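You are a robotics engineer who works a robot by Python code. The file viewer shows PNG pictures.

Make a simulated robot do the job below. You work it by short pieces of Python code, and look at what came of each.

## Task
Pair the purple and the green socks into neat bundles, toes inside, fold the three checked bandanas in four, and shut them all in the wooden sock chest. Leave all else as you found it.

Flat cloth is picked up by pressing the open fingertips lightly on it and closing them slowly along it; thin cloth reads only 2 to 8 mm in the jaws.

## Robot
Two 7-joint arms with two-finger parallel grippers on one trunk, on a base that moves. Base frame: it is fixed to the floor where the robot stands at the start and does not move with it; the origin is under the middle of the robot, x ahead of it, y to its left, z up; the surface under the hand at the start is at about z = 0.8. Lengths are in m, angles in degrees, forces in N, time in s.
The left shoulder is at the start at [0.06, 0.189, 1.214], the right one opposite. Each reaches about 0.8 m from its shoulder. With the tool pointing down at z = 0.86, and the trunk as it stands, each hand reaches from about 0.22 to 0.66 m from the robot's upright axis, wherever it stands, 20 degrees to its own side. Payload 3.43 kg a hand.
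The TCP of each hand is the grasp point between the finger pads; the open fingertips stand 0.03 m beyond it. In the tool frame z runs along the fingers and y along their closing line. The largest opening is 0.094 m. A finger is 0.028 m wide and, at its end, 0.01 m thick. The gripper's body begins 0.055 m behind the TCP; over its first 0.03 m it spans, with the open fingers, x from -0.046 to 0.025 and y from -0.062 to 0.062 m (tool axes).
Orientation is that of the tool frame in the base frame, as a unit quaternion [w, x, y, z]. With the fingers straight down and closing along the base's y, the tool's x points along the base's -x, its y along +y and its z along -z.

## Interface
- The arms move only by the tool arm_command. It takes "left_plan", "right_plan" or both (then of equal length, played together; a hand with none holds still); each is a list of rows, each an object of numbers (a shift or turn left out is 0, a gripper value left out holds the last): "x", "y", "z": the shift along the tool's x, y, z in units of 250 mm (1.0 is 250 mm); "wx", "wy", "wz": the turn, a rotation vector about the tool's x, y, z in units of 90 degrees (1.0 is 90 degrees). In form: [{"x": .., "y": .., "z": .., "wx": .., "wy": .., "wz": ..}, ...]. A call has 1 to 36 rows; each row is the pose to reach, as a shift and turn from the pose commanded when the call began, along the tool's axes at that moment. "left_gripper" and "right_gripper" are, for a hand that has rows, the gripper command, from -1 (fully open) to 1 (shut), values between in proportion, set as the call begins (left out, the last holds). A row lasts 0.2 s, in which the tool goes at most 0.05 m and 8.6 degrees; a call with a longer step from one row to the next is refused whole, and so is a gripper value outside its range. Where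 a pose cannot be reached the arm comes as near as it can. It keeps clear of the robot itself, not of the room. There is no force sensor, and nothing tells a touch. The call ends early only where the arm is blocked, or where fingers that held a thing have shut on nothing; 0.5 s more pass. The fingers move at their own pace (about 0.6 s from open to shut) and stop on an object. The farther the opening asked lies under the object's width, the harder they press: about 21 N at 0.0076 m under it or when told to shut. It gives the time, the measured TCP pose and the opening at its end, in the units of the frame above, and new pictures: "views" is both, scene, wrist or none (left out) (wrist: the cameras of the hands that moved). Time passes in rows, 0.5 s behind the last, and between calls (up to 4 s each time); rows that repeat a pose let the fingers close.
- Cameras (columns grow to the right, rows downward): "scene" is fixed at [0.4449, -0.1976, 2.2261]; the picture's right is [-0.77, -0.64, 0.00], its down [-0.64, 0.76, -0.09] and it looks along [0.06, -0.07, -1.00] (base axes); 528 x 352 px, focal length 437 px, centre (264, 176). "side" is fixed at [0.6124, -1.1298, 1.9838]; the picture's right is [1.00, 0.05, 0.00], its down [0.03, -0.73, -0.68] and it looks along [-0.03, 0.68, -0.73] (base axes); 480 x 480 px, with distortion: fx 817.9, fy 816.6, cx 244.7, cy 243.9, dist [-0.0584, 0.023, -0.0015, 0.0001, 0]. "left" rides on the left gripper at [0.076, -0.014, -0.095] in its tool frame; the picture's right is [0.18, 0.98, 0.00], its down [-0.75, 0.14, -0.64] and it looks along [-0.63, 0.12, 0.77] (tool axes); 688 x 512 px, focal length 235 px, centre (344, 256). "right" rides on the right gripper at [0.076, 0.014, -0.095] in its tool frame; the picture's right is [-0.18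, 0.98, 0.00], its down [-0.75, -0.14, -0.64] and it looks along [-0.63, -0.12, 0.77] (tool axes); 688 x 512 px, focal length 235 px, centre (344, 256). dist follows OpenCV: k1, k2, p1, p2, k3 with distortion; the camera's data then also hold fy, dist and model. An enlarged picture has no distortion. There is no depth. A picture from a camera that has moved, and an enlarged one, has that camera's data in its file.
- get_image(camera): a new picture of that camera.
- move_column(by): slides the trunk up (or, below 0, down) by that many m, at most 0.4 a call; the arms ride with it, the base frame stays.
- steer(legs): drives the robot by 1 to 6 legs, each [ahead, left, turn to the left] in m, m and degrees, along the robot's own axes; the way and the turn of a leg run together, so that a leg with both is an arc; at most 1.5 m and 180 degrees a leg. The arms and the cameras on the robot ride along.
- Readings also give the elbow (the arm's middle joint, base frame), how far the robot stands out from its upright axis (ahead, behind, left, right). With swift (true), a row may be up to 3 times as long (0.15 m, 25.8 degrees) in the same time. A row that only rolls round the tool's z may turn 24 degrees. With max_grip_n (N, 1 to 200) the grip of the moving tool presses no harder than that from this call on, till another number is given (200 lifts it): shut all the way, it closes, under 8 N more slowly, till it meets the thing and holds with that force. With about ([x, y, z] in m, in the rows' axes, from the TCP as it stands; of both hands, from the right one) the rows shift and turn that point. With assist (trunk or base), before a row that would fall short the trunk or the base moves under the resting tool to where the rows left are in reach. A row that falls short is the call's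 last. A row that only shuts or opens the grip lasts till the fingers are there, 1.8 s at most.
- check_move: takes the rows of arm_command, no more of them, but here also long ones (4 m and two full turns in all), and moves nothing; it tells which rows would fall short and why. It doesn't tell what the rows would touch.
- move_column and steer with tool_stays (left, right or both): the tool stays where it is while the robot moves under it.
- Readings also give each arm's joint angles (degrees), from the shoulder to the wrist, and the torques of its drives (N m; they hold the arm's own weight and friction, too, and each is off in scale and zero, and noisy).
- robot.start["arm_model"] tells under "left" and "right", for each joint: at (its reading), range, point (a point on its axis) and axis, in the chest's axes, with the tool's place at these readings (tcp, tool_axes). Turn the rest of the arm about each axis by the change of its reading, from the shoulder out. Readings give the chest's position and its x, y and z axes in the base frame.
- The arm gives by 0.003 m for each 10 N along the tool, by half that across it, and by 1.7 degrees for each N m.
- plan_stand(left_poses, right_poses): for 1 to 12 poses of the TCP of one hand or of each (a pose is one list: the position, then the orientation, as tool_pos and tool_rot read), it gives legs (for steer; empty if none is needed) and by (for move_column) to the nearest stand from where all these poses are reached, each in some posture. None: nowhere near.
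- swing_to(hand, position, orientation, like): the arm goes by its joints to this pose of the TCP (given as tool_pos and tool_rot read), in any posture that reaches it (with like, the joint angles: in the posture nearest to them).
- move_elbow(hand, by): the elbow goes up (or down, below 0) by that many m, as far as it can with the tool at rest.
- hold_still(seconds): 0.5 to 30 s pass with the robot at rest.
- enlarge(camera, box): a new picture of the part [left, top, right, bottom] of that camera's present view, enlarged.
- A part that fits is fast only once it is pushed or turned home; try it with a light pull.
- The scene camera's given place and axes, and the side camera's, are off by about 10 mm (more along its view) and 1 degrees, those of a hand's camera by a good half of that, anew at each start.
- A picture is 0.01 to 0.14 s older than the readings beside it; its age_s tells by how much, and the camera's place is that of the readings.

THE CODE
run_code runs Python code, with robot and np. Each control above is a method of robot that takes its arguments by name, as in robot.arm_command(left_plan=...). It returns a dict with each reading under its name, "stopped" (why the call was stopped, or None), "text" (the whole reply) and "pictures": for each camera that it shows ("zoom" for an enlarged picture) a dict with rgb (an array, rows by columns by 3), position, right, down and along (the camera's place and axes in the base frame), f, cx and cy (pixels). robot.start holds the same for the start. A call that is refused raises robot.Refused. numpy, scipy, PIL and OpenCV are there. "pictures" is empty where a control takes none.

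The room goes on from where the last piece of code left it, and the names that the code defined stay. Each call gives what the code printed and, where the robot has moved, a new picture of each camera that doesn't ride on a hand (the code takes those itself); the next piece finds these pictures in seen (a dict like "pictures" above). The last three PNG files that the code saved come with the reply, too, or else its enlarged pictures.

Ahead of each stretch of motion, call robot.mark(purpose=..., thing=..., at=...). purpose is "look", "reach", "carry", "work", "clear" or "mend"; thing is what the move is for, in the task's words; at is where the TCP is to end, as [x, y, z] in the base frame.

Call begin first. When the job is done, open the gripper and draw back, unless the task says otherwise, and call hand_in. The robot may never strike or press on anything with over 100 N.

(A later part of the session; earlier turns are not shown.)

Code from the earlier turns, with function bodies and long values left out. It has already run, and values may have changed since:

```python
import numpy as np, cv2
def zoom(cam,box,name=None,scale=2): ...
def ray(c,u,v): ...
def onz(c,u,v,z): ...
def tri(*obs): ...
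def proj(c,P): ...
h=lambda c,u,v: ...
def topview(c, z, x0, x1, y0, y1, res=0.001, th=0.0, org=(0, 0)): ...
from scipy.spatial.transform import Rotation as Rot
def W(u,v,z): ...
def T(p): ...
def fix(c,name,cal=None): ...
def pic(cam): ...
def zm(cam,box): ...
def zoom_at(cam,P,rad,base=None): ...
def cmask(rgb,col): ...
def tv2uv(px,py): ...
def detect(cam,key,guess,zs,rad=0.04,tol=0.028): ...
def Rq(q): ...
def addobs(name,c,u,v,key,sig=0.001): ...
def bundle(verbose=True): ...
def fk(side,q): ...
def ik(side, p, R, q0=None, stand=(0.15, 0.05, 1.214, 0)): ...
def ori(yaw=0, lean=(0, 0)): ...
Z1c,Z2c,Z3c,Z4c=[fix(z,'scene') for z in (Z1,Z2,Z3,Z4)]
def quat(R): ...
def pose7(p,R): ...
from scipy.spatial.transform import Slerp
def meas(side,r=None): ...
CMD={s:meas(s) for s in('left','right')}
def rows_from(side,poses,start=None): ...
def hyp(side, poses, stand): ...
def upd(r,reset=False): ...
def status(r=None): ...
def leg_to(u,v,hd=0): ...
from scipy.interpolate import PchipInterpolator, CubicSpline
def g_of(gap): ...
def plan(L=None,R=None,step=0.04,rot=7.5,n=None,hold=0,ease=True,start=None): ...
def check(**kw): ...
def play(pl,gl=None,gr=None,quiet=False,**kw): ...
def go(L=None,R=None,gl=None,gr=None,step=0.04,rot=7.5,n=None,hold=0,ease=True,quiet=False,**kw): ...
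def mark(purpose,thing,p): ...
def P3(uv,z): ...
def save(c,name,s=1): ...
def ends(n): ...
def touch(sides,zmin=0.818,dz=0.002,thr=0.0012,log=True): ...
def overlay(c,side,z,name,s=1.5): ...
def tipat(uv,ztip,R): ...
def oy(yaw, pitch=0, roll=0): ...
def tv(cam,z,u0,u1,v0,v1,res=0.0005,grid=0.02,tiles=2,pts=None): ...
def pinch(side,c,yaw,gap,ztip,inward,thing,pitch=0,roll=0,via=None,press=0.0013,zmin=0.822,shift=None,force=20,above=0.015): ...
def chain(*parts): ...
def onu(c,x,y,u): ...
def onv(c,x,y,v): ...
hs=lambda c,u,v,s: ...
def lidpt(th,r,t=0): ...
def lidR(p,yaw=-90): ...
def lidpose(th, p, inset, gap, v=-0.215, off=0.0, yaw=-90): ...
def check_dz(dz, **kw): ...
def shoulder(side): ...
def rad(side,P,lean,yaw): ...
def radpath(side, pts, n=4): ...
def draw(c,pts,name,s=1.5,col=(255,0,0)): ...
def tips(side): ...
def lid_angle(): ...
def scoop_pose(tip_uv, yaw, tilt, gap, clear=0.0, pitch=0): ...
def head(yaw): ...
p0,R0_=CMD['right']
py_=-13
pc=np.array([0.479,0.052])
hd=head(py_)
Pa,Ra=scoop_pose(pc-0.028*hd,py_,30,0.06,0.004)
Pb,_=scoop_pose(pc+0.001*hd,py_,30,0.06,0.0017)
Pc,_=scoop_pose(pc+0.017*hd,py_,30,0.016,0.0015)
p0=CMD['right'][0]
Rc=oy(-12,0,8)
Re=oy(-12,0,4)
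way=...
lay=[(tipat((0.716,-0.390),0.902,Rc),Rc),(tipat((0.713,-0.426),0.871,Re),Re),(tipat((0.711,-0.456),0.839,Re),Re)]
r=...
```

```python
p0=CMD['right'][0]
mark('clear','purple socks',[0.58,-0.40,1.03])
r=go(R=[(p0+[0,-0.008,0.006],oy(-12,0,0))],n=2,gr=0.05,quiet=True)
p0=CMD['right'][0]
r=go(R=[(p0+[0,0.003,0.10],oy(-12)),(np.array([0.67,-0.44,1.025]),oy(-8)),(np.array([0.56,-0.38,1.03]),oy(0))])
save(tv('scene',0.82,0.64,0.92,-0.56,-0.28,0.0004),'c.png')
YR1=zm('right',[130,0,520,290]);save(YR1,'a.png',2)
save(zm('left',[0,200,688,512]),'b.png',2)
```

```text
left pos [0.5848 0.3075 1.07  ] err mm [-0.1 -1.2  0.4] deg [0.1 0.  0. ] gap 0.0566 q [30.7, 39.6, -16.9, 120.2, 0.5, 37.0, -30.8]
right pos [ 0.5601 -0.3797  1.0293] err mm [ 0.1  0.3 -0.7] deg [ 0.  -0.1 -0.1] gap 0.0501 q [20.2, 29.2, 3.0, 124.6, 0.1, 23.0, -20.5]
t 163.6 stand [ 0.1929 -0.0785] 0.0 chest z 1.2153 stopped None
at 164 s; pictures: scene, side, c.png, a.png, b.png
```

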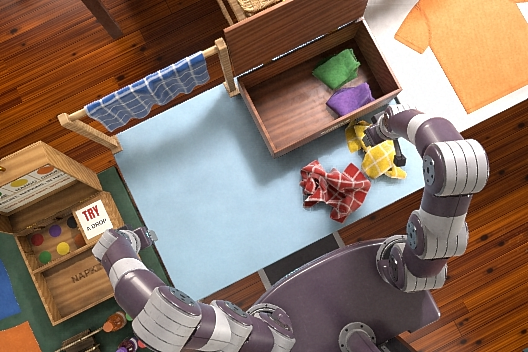

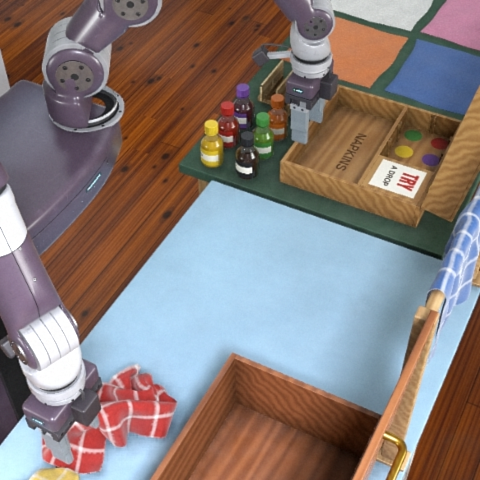

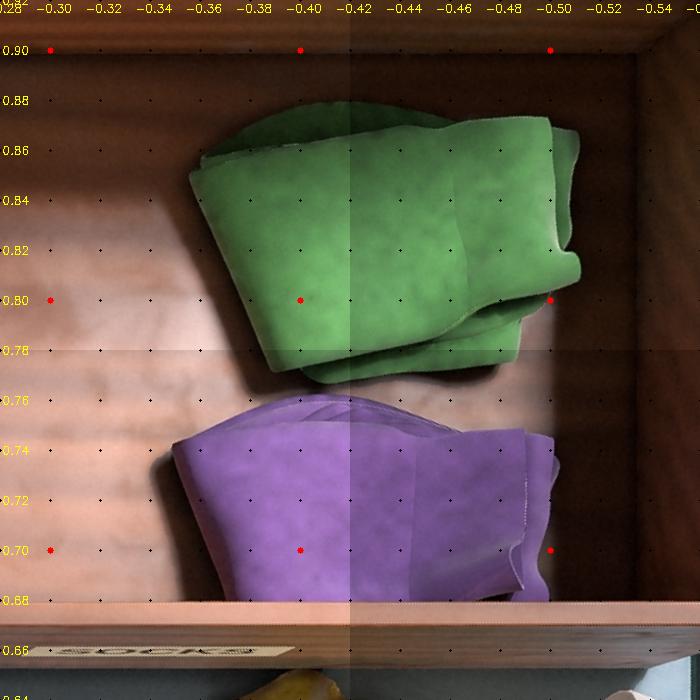

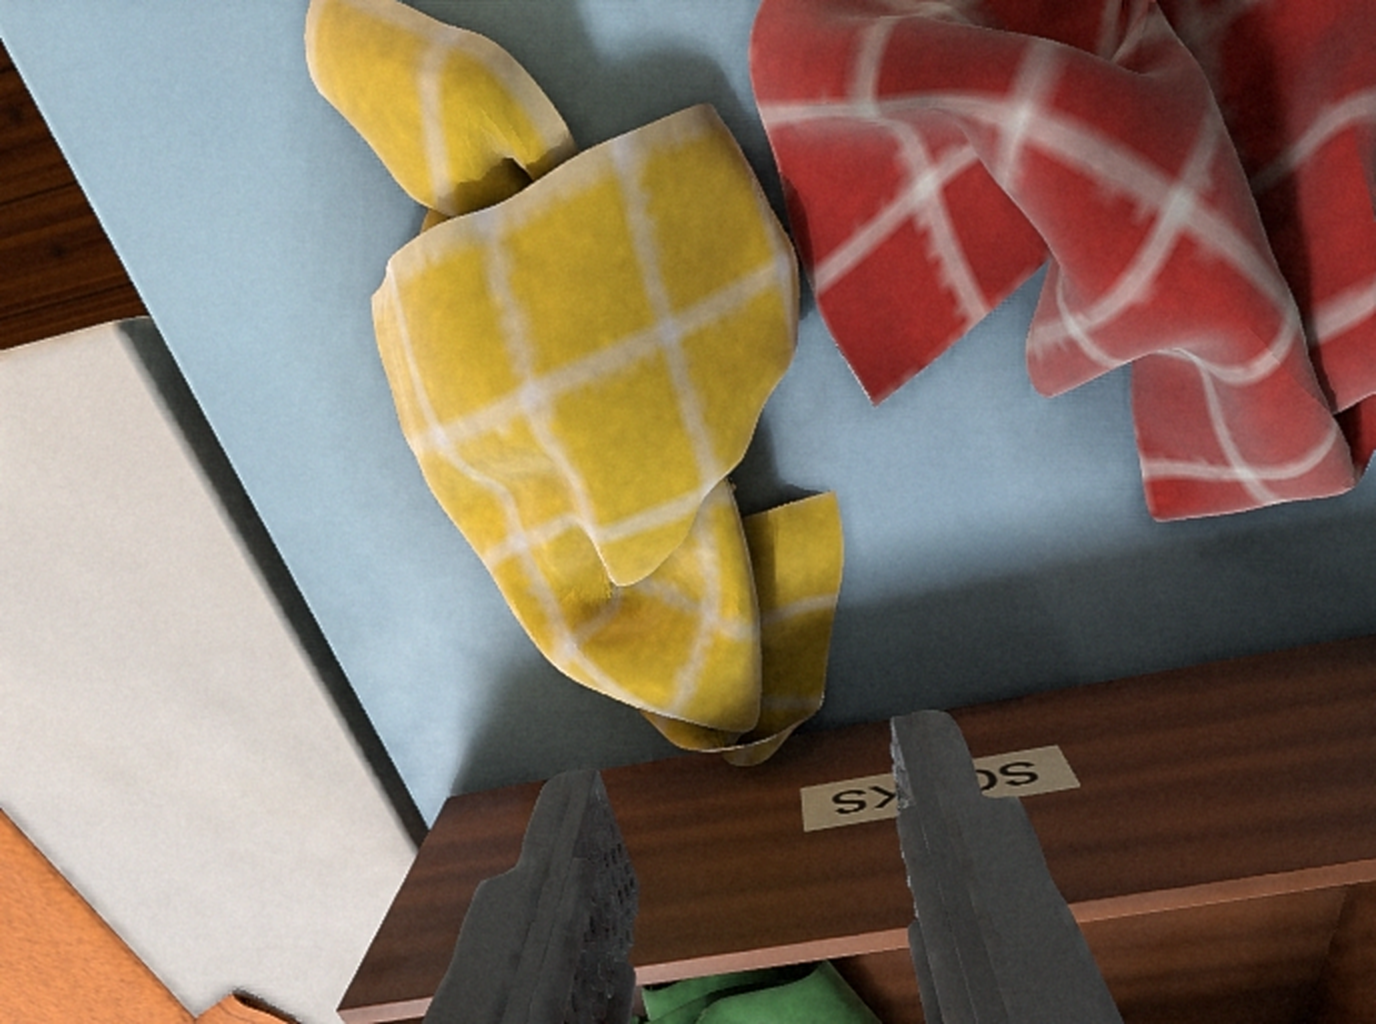

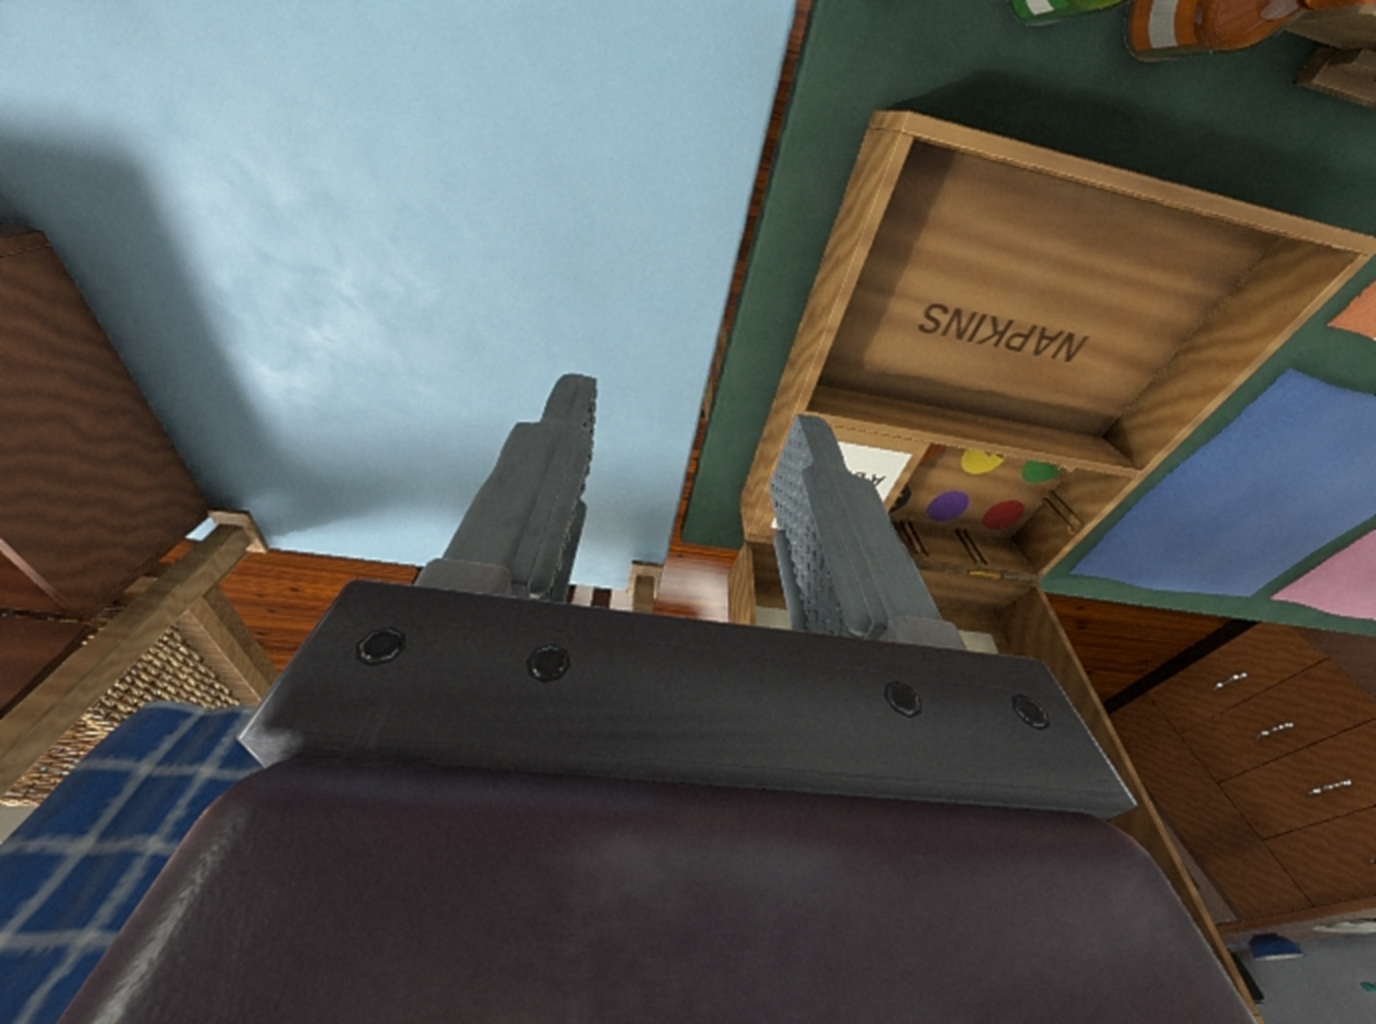

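```python
B1=zm('scene',[70,35,230,145]);save(B1,'a.png',2)
B2=zm('side',[390,130,480,400]);save(B2,'b.png',2)
B3=zm('left',[0,320,170,450]);save(B3,'c.png',1.3)
```

```text
at 164 s; pictures: a.png, b.png, c.png
```

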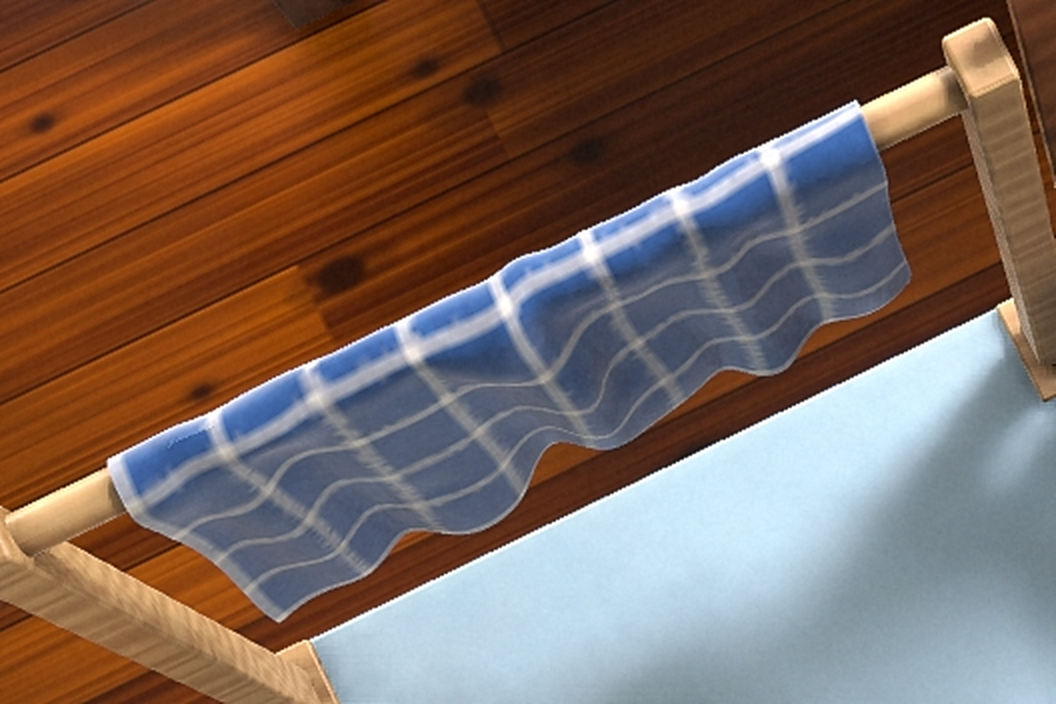

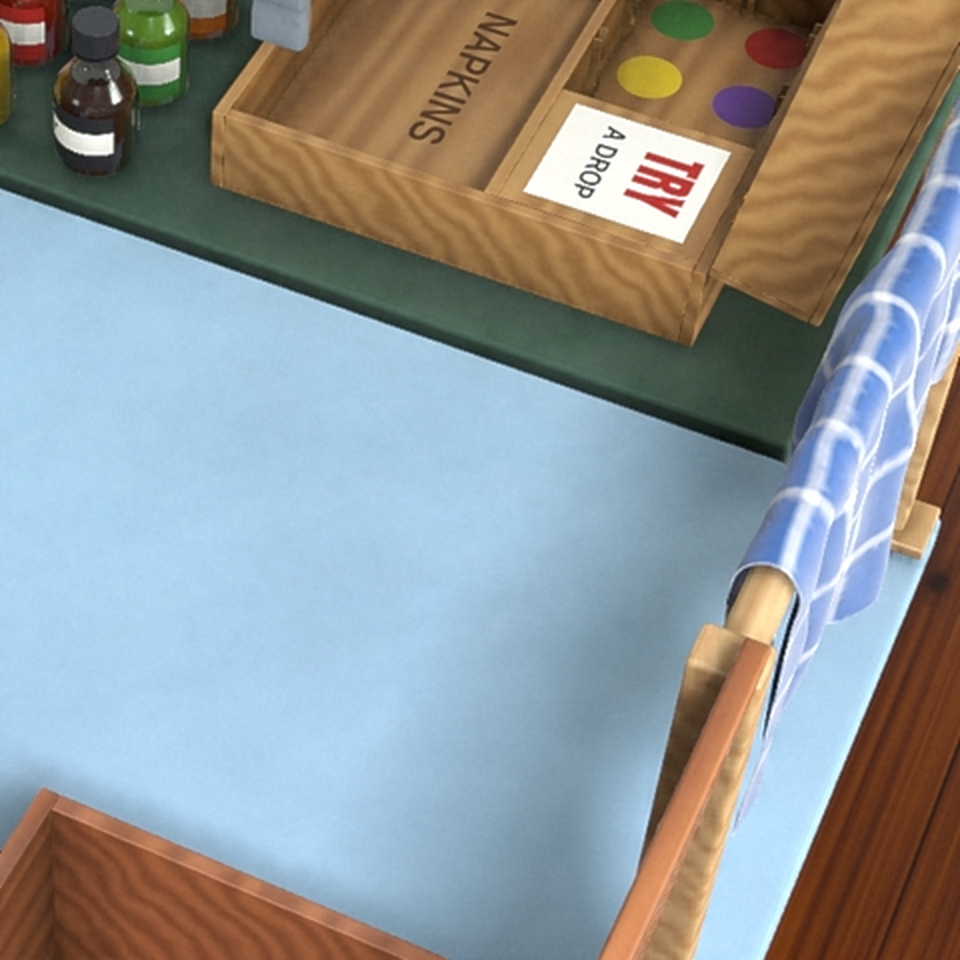

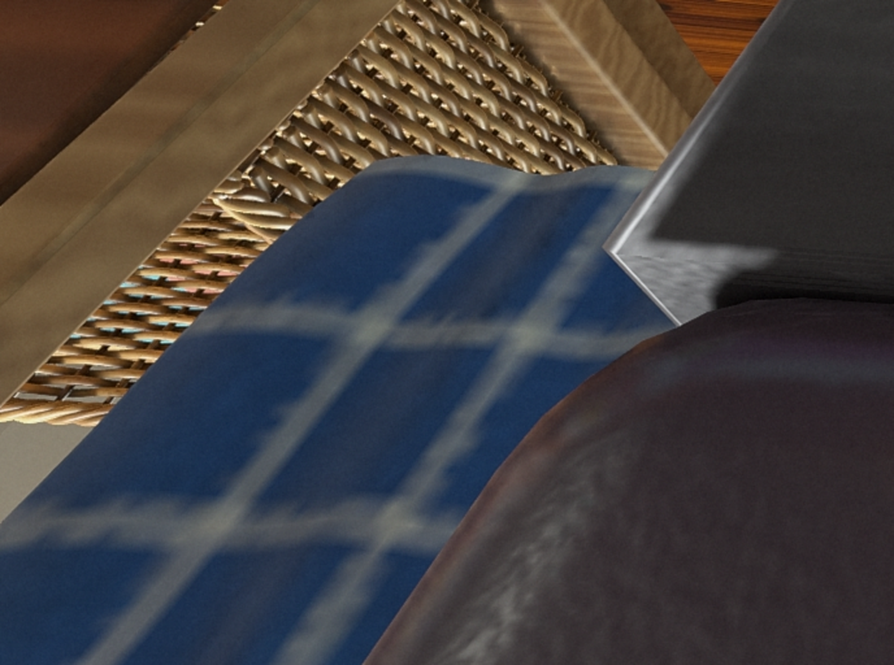

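```python
p,e=tri(h(B1,909,272),hs(B3,372,168,1.3));print('right corner',T(p),e)
p,e=tri(h(B1,832,318),hs(B3,515,178,1.3));print('hem 1',T(p),e)
p,e=tri(h(B1,817,296),hs(B3,372,330,1.3));print('x 1,1',T(p),e)
print('top R',T(tri(h(B1,858,103),h(B2,770,565))[0]))
print('top L at z',T(onz(*h(B1,112,465),1.16)),'top R',T(onz(*h(B1,858,103),1.16)))
for z in (0.96,0.97,0.98,0.99): print(z,T(onz(*h(B1,280,622),z)),T(onz(*h(B1,909,272),z)))
print('posts',T(onz(*h(B1,982,55),1.167)),T(onz(*h(Z4c,125,463),1.167)))
# napkin box and its lid
print('box lid',T(tri(h(B2,818,322),(pic('scene'),103,188))[0]))
print('box',T(tri(h(B2,213,108),(pic('scene'),148,279))[0]))
```

```text
right corner [ 0.9245 -0.0433  0.995 ] [0.00020815835193057597, 0.00020815835193066404]
hem 1 [ 0.9207 -0.0032  0.9957] [6.53769483691677e-05, 6.537694836923967e-05]
x 1,1 [ 0.9156 -0.0024  1.0402] [0.0011679354138456823, 0.0011679354138458729]
top R [ 0.9305 -0.0498  1.164 ]
top L at z [0.9322 0.2687 1.16  ] top R [ 0.935  -0.0486  1.16  ]
0.96 [0.9166 0.2814 0.96  ] [ 0.9373 -0.0444  0.96  ]
0.97 [0.9132 0.2791 0.97  ] [ 0.9337 -0.044   0.97  ]
0.98 [0.9098 0.2769 0.98  ] [ 0.9301 -0.0437  0.98  ]
0.99 [0.9064 0.2746 0.99  ] [ 0.9265 -0.0433  0.99  ]
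posts [ 0.9281 -0.0994  1.167 ] [0.9284 0.3243 1.167 ]
box lid [0.8354 0.4264 0.8075]
box [0.493  0.3901 0.8675]
at 164 s; pictures: none, as the robot has not moved
```

```python
def lean_h(yaw,lean,hdg):
    a=np.radians(hdg);return ori(yaw+hdg,(lean*np.cos(a),lean*np.sin(a)))
def by_lower_tip(tip,R,gap):
    s=-1 if R[2,1]>0 else 1
    return np.array(tip)-R@[0,s*gap/2,0.03]
RbL=lean_h(90,120,6);RbR=lean_h(-90,120,0)
PbL=by_lower_tip((0.865,0.254,0.972),RbL,0.05);PbR=by_lower_tip((0.88,-0.027,0.972),RbR,0.05)
pL,pR=CMD['left'][0],CMD['right'][0]
wR=radpath('right',[(pR,0,0),(np.array([0.63,-0.25,1.09]),42,-30),(np.array([0.72,-0.08,1.085]),75,-50)],3)+[(np.array([0.80,-0.03,1.03]),lean_h(-85,100,8)),(PbR,RbR)]
wL=radpath('left',[(pL,0,0),(np.array([0.66,0.285,1.07]),42,45),(np.array([0.73,0.26,1.05]),75,80)],3)+[(np.array([0.79,0.252,1.01]),lean_h(88,100,10)),(PbL,RbL)]
print(PbL,PbR,PbR-0.205*RbR[:,2])
check(L=wL+[(PbL+[0.06,0,0.02],RbL)],R=wR+[(PbR+[0.06,0,0.02],RbR)])
q,e=ik('right',PbR,RbR,[-25,60,30,60,30,-70,80],(0.1929,-0.0785,1.2153,0));print(q,e)
_,_,pts,_=fk('right',q);print(pts+[0.1929,-0.0785,1.2153])
```

```text
[0.8267 0.25   0.9787] [ 0.8415 -0.027   0.9787] [ 0.664  -0.027   0.8762]
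28 rows: right hand would fall short: row 8, 10, 11, 12, 13, 14, 15, 16, 17, 18, 19, 20, 21, 22, 23, 24, 25, 26, 27, 28 (row 8: joint 2 at its end (1 is at the shoulder); short by 0.007 m and 3.0 degrees; the last pose is in reach with the trunk moved by -0.2 m; with assist the robot looks for a place from which the rows are in reach)
[-30.1765 110.4588   4.5533  25.3845  25.9649 -84.645   71.2571] 4.949413943101322e-07
[[ 0.2512 -0.2666  1.1159]
 [ 0.2511 -0.2666  1.2159]
 [ 0.3797 -0.1919  1.1606]
 [ 0.4915 -0.127   1.0621]
 [ 0.5624 -0.0859  1.0177]
 [ 0.664  -0.027   0.8761]
 [ 0.7246 -0.027   0.9111]]
at 164 s; pictures: scene, side
```

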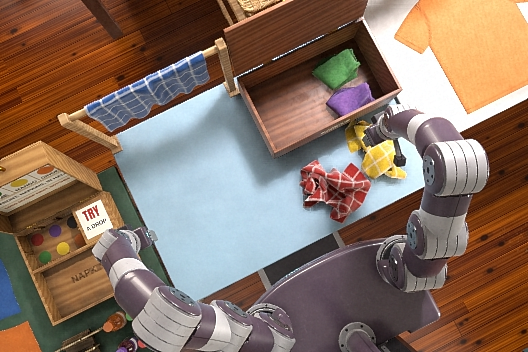

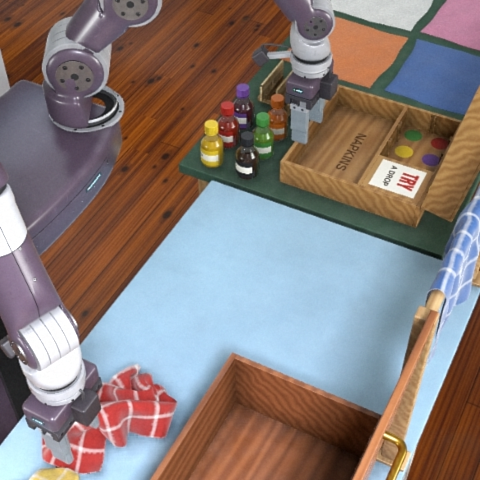

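```python
import inspect
def plan(L=None,R=None,step=0.04,rot=7.5,n=None,hold=0,ease=True,start=None):
    ways={s:[(start or CMD)[s]]+[(np.array(p,float),Rm) for p,Rm in w] for s,w in(('left',L),('right',R)) if w}
    m=max(len(w) for w in ways.values())
    for s,w in ways.items():
        while len(w)<m: w.append(w[-1])
    seg=np.array([max(max(np.linalg.norm(w[i+1][0]-w[i][0])/step,np.degrees(Rot.from_matrix(w[i+1][1]@w[i][1].T).magnitude())/rot) for w in ways.values()) for i in range(m-1)])
    seg=np.maximum(seg,0.3 if m<12 else 0.01);tt=np.r_[0,np.cumsum(seg)]
    N=n or max(1,int(np.ceil(tt[-1]*(1.15 if ease else 1))))
    while True:
        x=np.arange(1,N+1)/N
        if ease and N>2:
            a=min(0.3,1.6/N);vm=1/(1-a)
            x=np.where(x<a,vm*x*x/(2*a),np.where(x>1-a,1-vm*(1-x)**2/(2*a),vm*(x-a/2)))
        t=np.clip(x*tt[-1],0,tt[-1]);out={};ok=True
        for s,w in ways.items():
            P=PchipInterpolator(tt,np.array([a_[0] for a_ in w]))(t)
            Rs=Slerp(tt,Rot.from_matrix(np.array([a_[1] for a_ in w])))(t).as_matrix()
            out[s]=list(zip(P,Rs));pr=[w[0]]+out[s]
            for i in range(N):
                if np.linalg.norm(pr[i+1][0]-pr[i][0])>0.049 or np.degrees(Rot.from_matrix(pr[i+1][1]@pr[i][1].T).magnitude())>8.5: ok=False
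            out[s]+= [out[s][-1]]*hold
        if ok: return out
        N+=1
def params(side,P,R,sh=None):
    # (P, radial lean, side lean, yaw) of a pose
    d=np.array(P[:2])-(shoulder(side) if sh is None else sh)[:2];d/=np.linalg.norm(d);n=np.array([-d[1],d[0]])
    z=R[:,2];ang=np.degrees(np.arccos(np.clip(-z[2],-1,1)));hz=z[:2]/(np.linalg.norm(z[:2])+1e-12)*ang
    R0_=Rot.from_rotvec(np.radians([hz[1],-hz[0],0])).as_matrix().T@R
    return np.r_[P,hz@d,hz@n,np.degrees(np.arctan2(-R0_[1,0],-R0_[0,0]))]
def frompar(side,x,sh=None):
    d=x[:2]-(shoulder(side) if sh is None else sh)[:2];d=d/np.linalg.norm(d);n=np.array([-d[1],d[0]])
    return x[:3].copy(),ori(x[5],tuple(x[3]*d+x[4]*n))
def ppath(side,pts,n=10,start=None,sh=None):
    # pts: poses (P,R) or (P,lean,yaw) or (P,lean,sidelean,yaw); smooth in arm-plane parameters
    X=[params(side,*(start or CMD[side]),sh)]
    for p in pts:
        x=params(side,np.array(p[0],float),p[1],sh) if len(p)==2 else (np.r_[p[0],p[1],0,p[2]] if len(p)==3 else np.r_[p[0],p[1],p[2],p[3]])
        x=np.array(x,float)
        if len(p)==2: x[5]+=360*np.round((X[-1][5]-x[5])/360)
        X.append(x)
    X=np.array(X);D=np.diff(X,axis=0)
    tt=np.r_[0,np.cumsum(np.maximum(np.maximum(np.linalg.norm(D[:,:3],axis=1)/0.04,np.linalg.norm(D[:,3:],axis=1)/7.5),0.2))]
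    f=PchipInterpolator(tt,X)
    return [frompar(side,f(a+(b-a)*k/n),sh) for a,b in zip(tt[:-1],tt[1:]) for k in range(1,n+1)]
def check_at(dv,L=None,R=None,**kw):
    # as if the robot had moved by dv (hands riding along); L,R: ppath point lists
    dv=np.array(dv,float);CM={s:(CMD[s][0]+dv,CMD[s][1]) for s in CMD}
    ways={k:ppath(s,w,start=CM[s],sh=shoulder(s)+dv) for k,s,w in(('L','left',L),('R','right',R)) if w}
    pl=plan(start=CM,**ways,**kw);N=len(next(iter(pl.values())))
    idx=np.unique(np.linspace(0,N-1,min(N,36)).round().astype(int))
    t=robot.check_move(**{s+'_plan':rows_from(s,[pl[s][i] for i in idx],CM[s]) for s in pl})['text'];print(dv,N,'rows:',t);return t
RbL=lean_h(90,117,4);RbR=lean_h(-90,117,2)
PbL=by_lower_tip((0.865,0.254,0.972),RbL,0.05);PbR=by_lower_tip((0.88,-0.027,0.972),RbR,0.05)
wR=[((0.64,-0.19,1.09),45,-25),((0.73,-0.06,1.08),78,-55),((0.80,-0.03,1.03),lean_h(-85,100,6)),(PbR,RbR)]
wL=[((0.66,0.31,1.07),45,40),((0.73,0.27,1.05),78,75),((0.79,0.252,1.01),lean_h(88,100,5)),(PbL,RbL)]
for dv in ([-0.008,0.08,0],[-0.008,0.08,-0.04],[-0.012,0.10,-0.03]):
    check_at(dv,L=wL+[(PbL+[0.06,0,0.02],RbL)],R=wR+[(PbR+[0.06,0,0.02],RbR)])
```

```text
[-0.008  0.08   0.   ] 28 rows: every row is in reach
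[-0.008  0.08  -0.04 ] 28 rows: every row is in reach
[-0.012  0.1   -0.03 ] 27 rows: every row is in reach
at 164 s; pictures: scene, side
```

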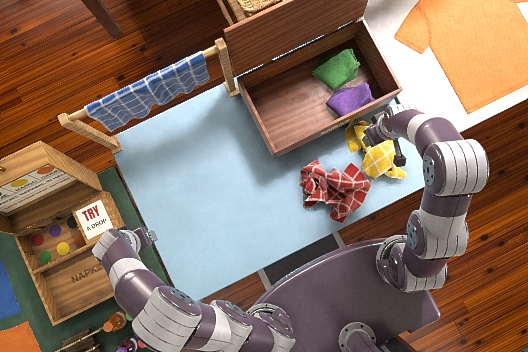

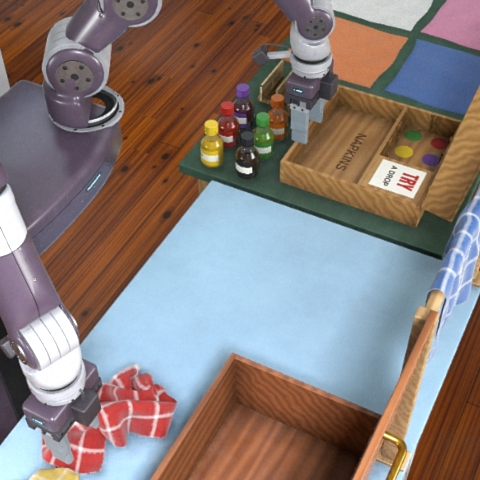

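```python
mark('reach','blue bandana',PbR)
r=robot.steer(legs=[leg_to(0.185,0.004)]);upd(r,True);status()
kw=dict(L=ppath('left',wL),R=ppath('right',wR))
if 'every row' in check(**kw):
    r=go(**kw,gl=0.05,gr=0.05)
    save(pic('left'),'a.png',1.5);save(pic('right'),'b.png',1.5)
```

```text
left pos [0.5765 0.3901 1.0704] err mm [0. 0. 0.] deg [0. 0. 0.] gap 0.0566 q [30.7, 39.6, -16.9, 120.2, 0.6, 37.0, -30.9]
right pos [ 0.5516 -0.2975  1.0297] err mm [0. 0. 0.] deg [0. 0. 0.] gap 0.0501 q [20.3, 29.2, 2.9, 124.6, 0.1, 23.2, -20.5]
t 165.3 stand [0.1818 0.004 ] 0.0 chest z 1.2154 stopped None
26 rows: every row is in reach
left pos [0.827  0.2531 0.9807] err mm [-0.   1.8  0. ] deg [-0.1  0.1  0. ] gap 0.0504 q [6.5, 90.6, 12.9, 62.9, -2.0, -103.4, 90.6]
right pos [ 0.8422 -0.0275  0.9804] err mm [ 0.3  0.8 -0.3] deg [ 0.   0.1 -0. ] gap 0.0501 q [-19.7, 93.4, 17.2, 44.1, 15.6, -92.7, 82.6]
t 171.5 stand [0.1818 0.004 ] 0.0 chest z 1.2165 stopped None
at 172 s; pictures: scene, side, a.png, b.png
```

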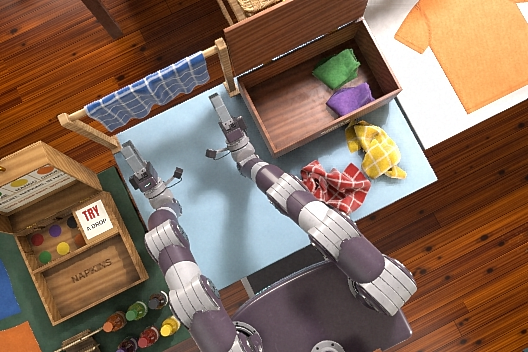

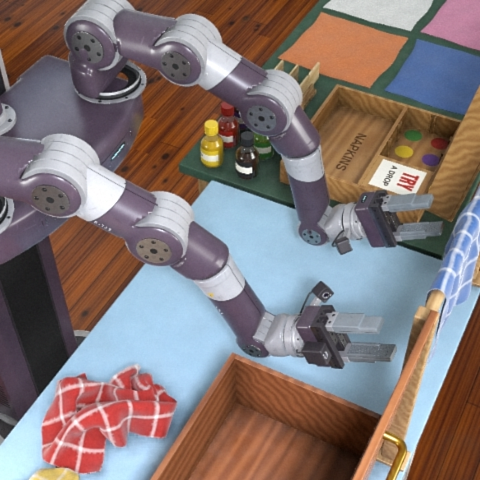

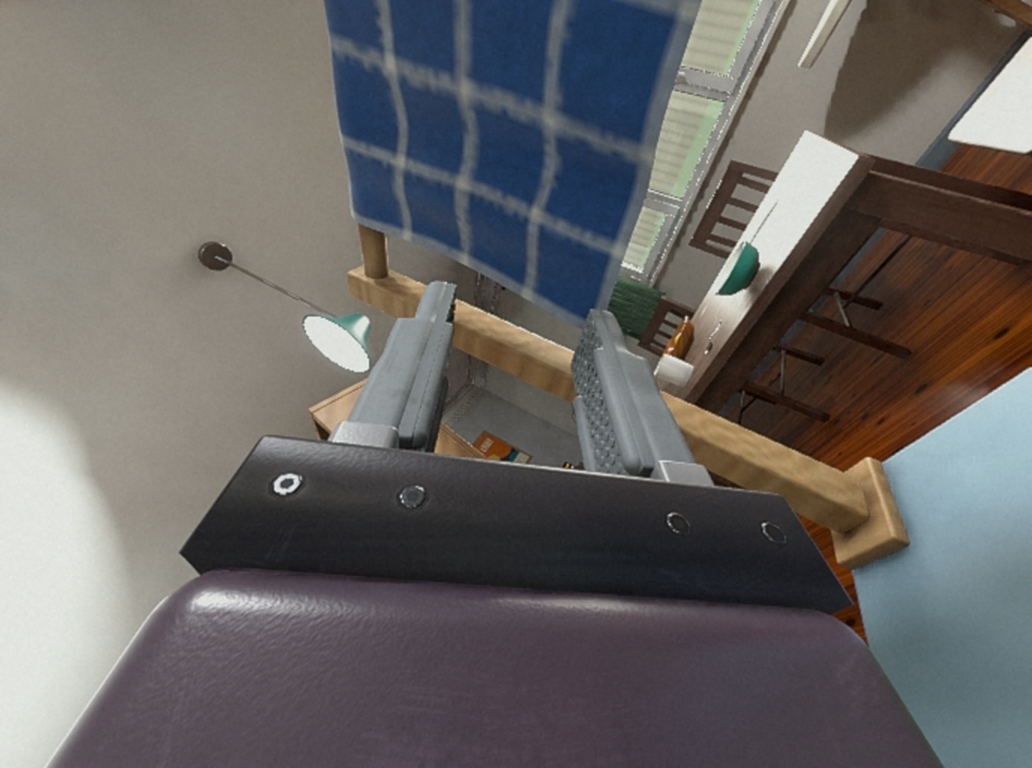

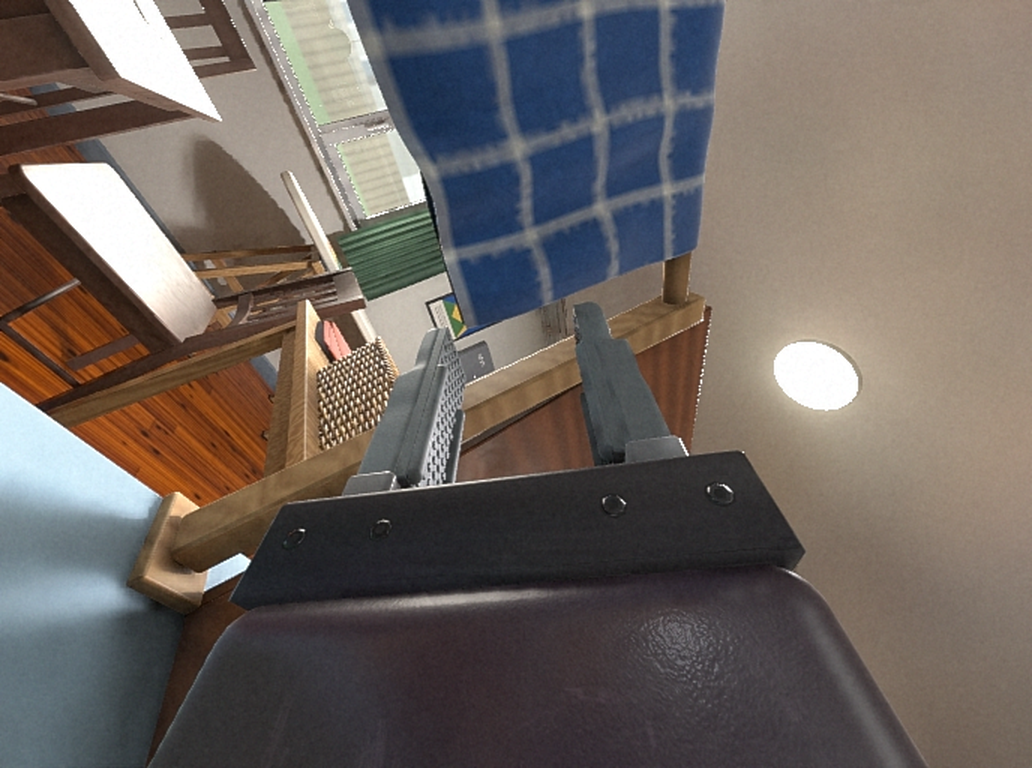

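```python
B4=zm('right',[260,90,420,240]);save(B4,'a.png',1.5)
B5=zm('left',[310,90,470,240]);save(B5,'b.png',1.5)
B6=zm('side',[400,290,480,370]);save(B6,'c.png',2)
```

```text
at 172 s; pictures: a.png, b.png, c.png
```

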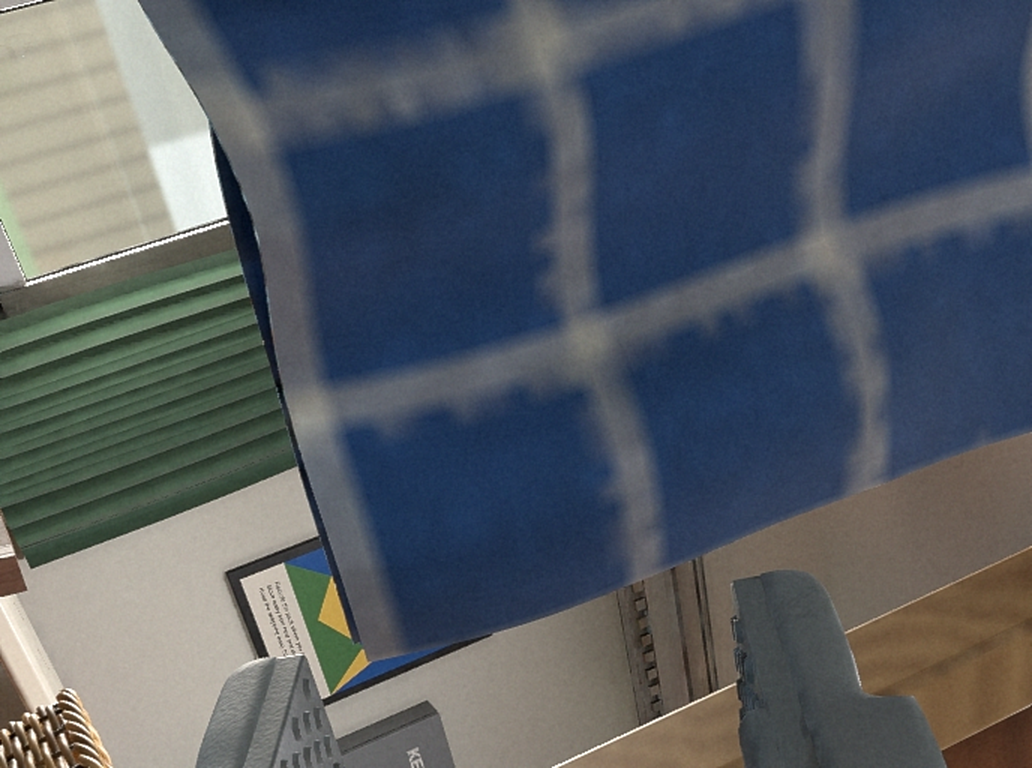

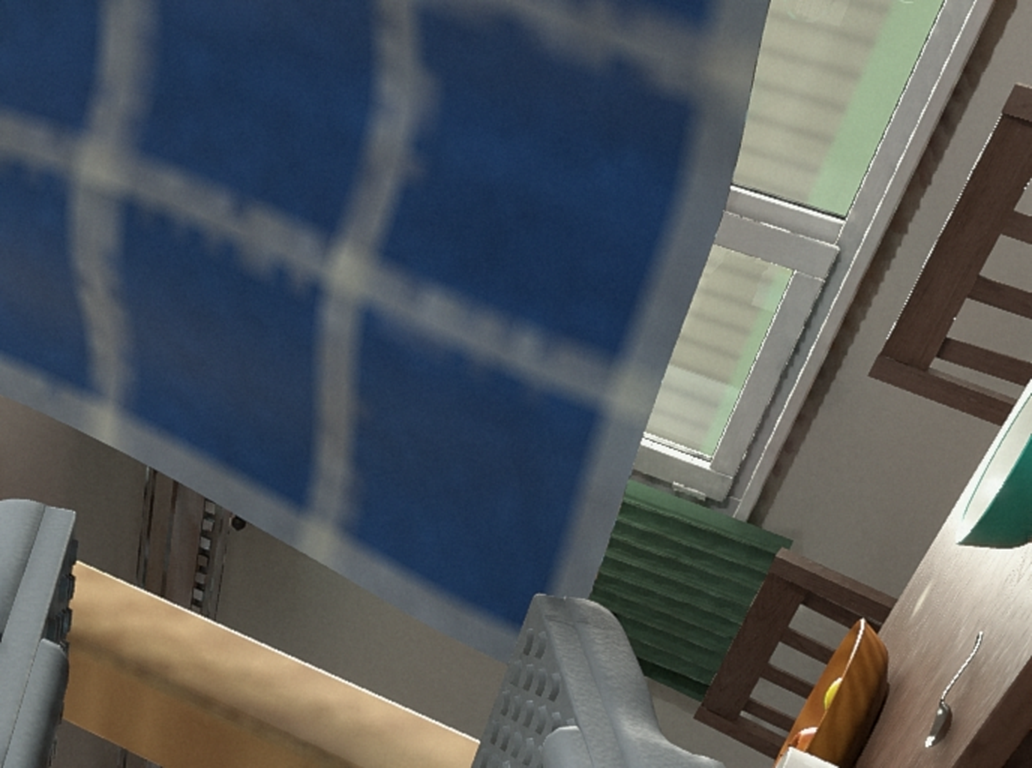

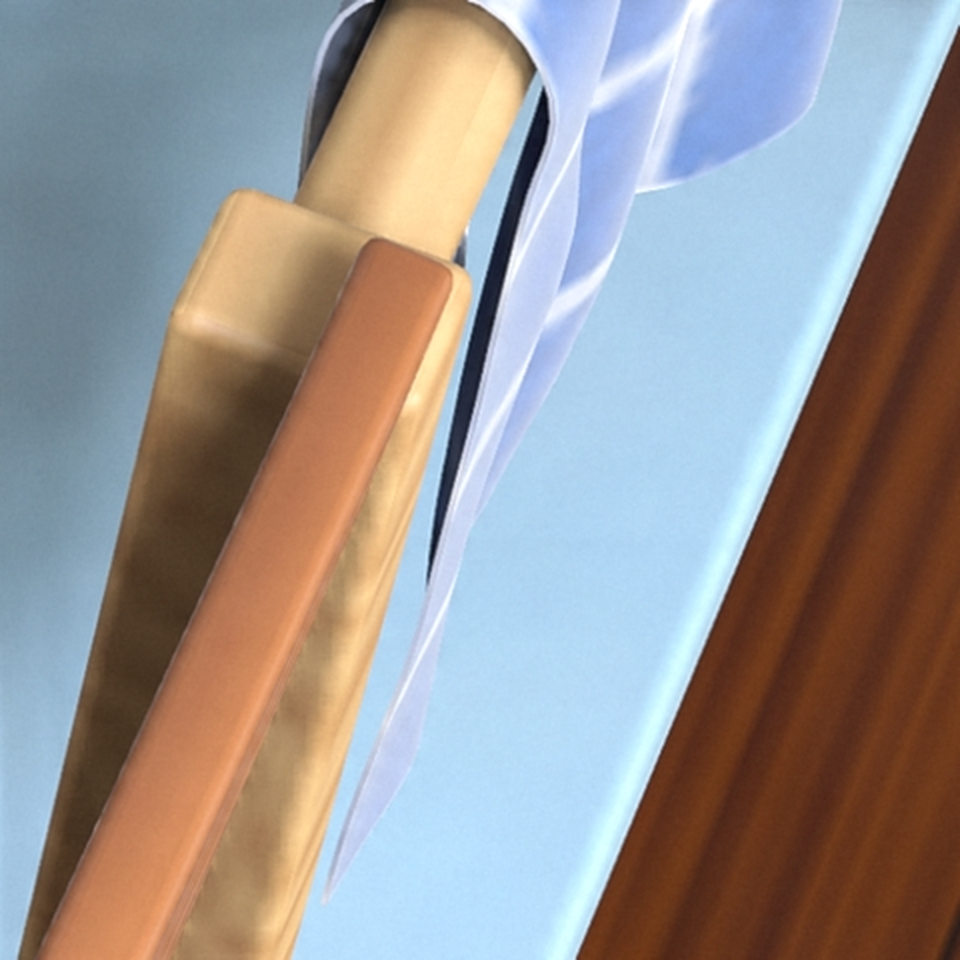

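```python
def t3(*o):
    p,e=tri(*o);return T(p).round(4),np.round(np.array(e)*1000,1)
print('back R corner',t3(hs(B4,354,643,1.5),h(B6,324,903)))
print('front R corner',t3(hs(B4,366,660,1.5),h(B1,909,272)), t3(hs(B4,366,660,1.5),hs(B3,372,168,1.3)))
print('front hem1',t3(hs(B4,287,418,1.5),h(B1,834,321)))
print('left hem1',t3(hs(B5,653,410,1.5),h(B1,366,577)))
print('left 1,1',t3(hs(B5,342,272,1.5),h(B1,343,551)))
print('left edge1',t3(hs(B5,316,555,1.5),h(B1,243,592)))
Lp=pic('left')
print('left corner',t3(hs(Lp,590,325,1.5),h(B1,280,622)))
```

```text
back R corner (array([ 0.9397, -0.044 ,  0.9878]), array([0.1, 0.1]))
front R corner (array([ 0.9281, -0.0428,  0.9865]), array([0.7, 0.7])) (array([ 0.9358, -0.0491,  0.9897]), array([3.1, 3.1]))
front hem1 (array([ 0.9231, -0.0016,  0.9857]), array([2., 2.]))
left hem1 (array([0.9142, 0.2372, 0.9704]), array([1.4, 1.4]))
left 1,1 (array([0.9123, 0.2326, 1.0186]), array([1.8, 1.8]))
left edge1 (array([0.916 , 0.2794, 1.0152]), array([1.8, 1.8]))
left corner (array([0.9115, 0.2785, 0.9743]), array([0.5, 0.5]))
at 172 s; pictures: none, as the robot has not moved
```

```python
def tipP(tip,R): return np.array(tip,float)-0.03*R[:,2]
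Pg=tipP((0.925,0.260,0.995),RbL)
mark('reach','blue bandana',Pg)
r=go(L=[(Pg+[-0.03,0,-0.008],RbL),(Pg,RbL)],step=0.02,quiet=True)
save(zm('left',[270,120,470,270]),'c.png')
r=go(L=[(Pg,RbL)],n=1,hold=2,gl=0,max_grip_n=20)
save(zm('left',[270,120,470,270]),'b.png')
```

```text
left pos [0.8989 0.2603 0.9805] err mm [ 0.5  2.1 -0.9] deg [ 0. -0.  0.] gap 0.0018 q [6.4, 106.0, 0.5, 39.7, -2.0, -83.3, 91.2]
right pos [ 0.8423 -0.0275  0.9803] err mm [ 0.3  0.8 -0.4] deg [ 0.   0.1 -0. ] gap 0.0501 q [-19.7, 93.3, 17.3, 44.1, 15.6, -92.7, 82.6]
t 174.1 stand [0.1818 0.004 ] 0.0 chest z 1.2165 stopped None
at 174 s; pictures: scene, side, c.png, b.png
```

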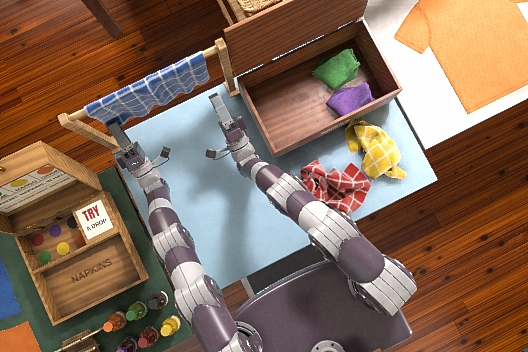

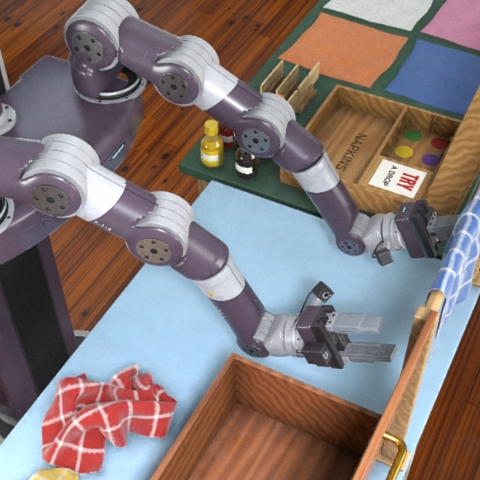

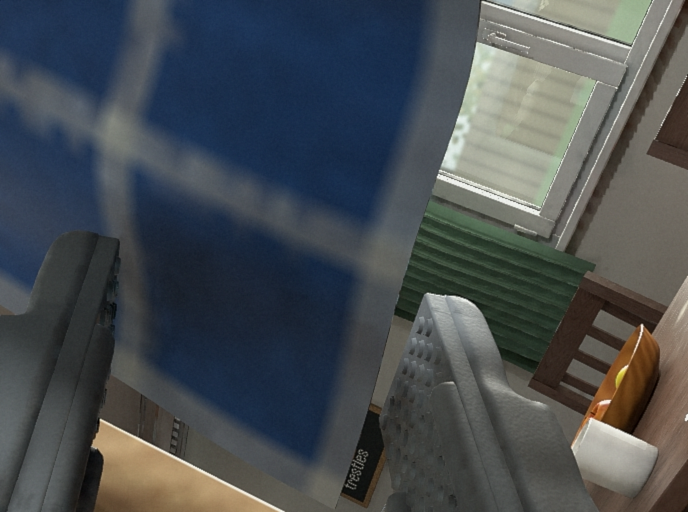

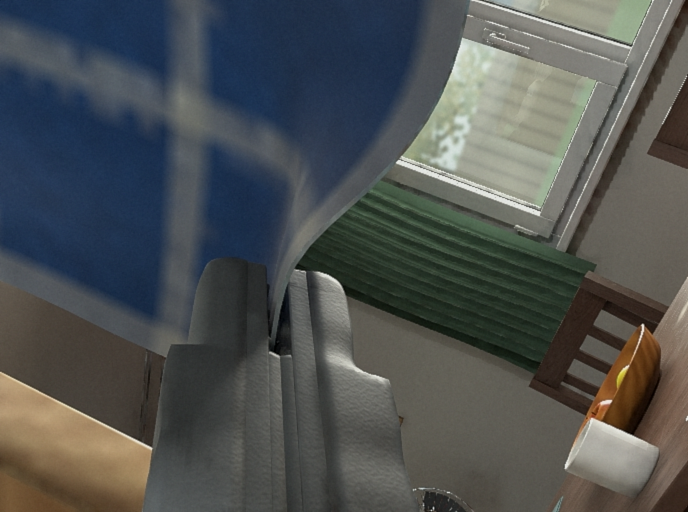

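```python
P1=tipP((0.85,0.262,1.012),RbL)
mark('carry','blue bandana',P1)
r=go(L=[(P1,RbL)],step=0.025)
B4=zm('right',[240,70,420,240]);save(B4,'a.png',1.5)
B1=zm('scene',[70,35,230,145]);save(B1,'b.png',2)
B6=zm('side',[390,280,480,370]);save(B6,'c.png',1.5)
```

```text
left pos [0.8233 0.2619 0.9985] err mm [0.  1.8 0.1] deg [0.1 0.  0.2] gap 0.0018 q [7.8, 85.6, 15.7, 66.1, -3.3, -104.6, 90.7]
right pos [ 0.8424 -0.0275  0.9803] err mm [ 0.4  0.9 -0.4] deg [ 0.   0.1 -0. ] gap 0.0501 q [-19.7, 93.4, 17.2, 44.1, 15.6, -92.7, 82.6]
t 175.6 stand [0.1818 0.004 ] 0.0 chest z 1.2165 stopped None
at 176 s; pictures: scene, side, a.png, b.png, c.png
```

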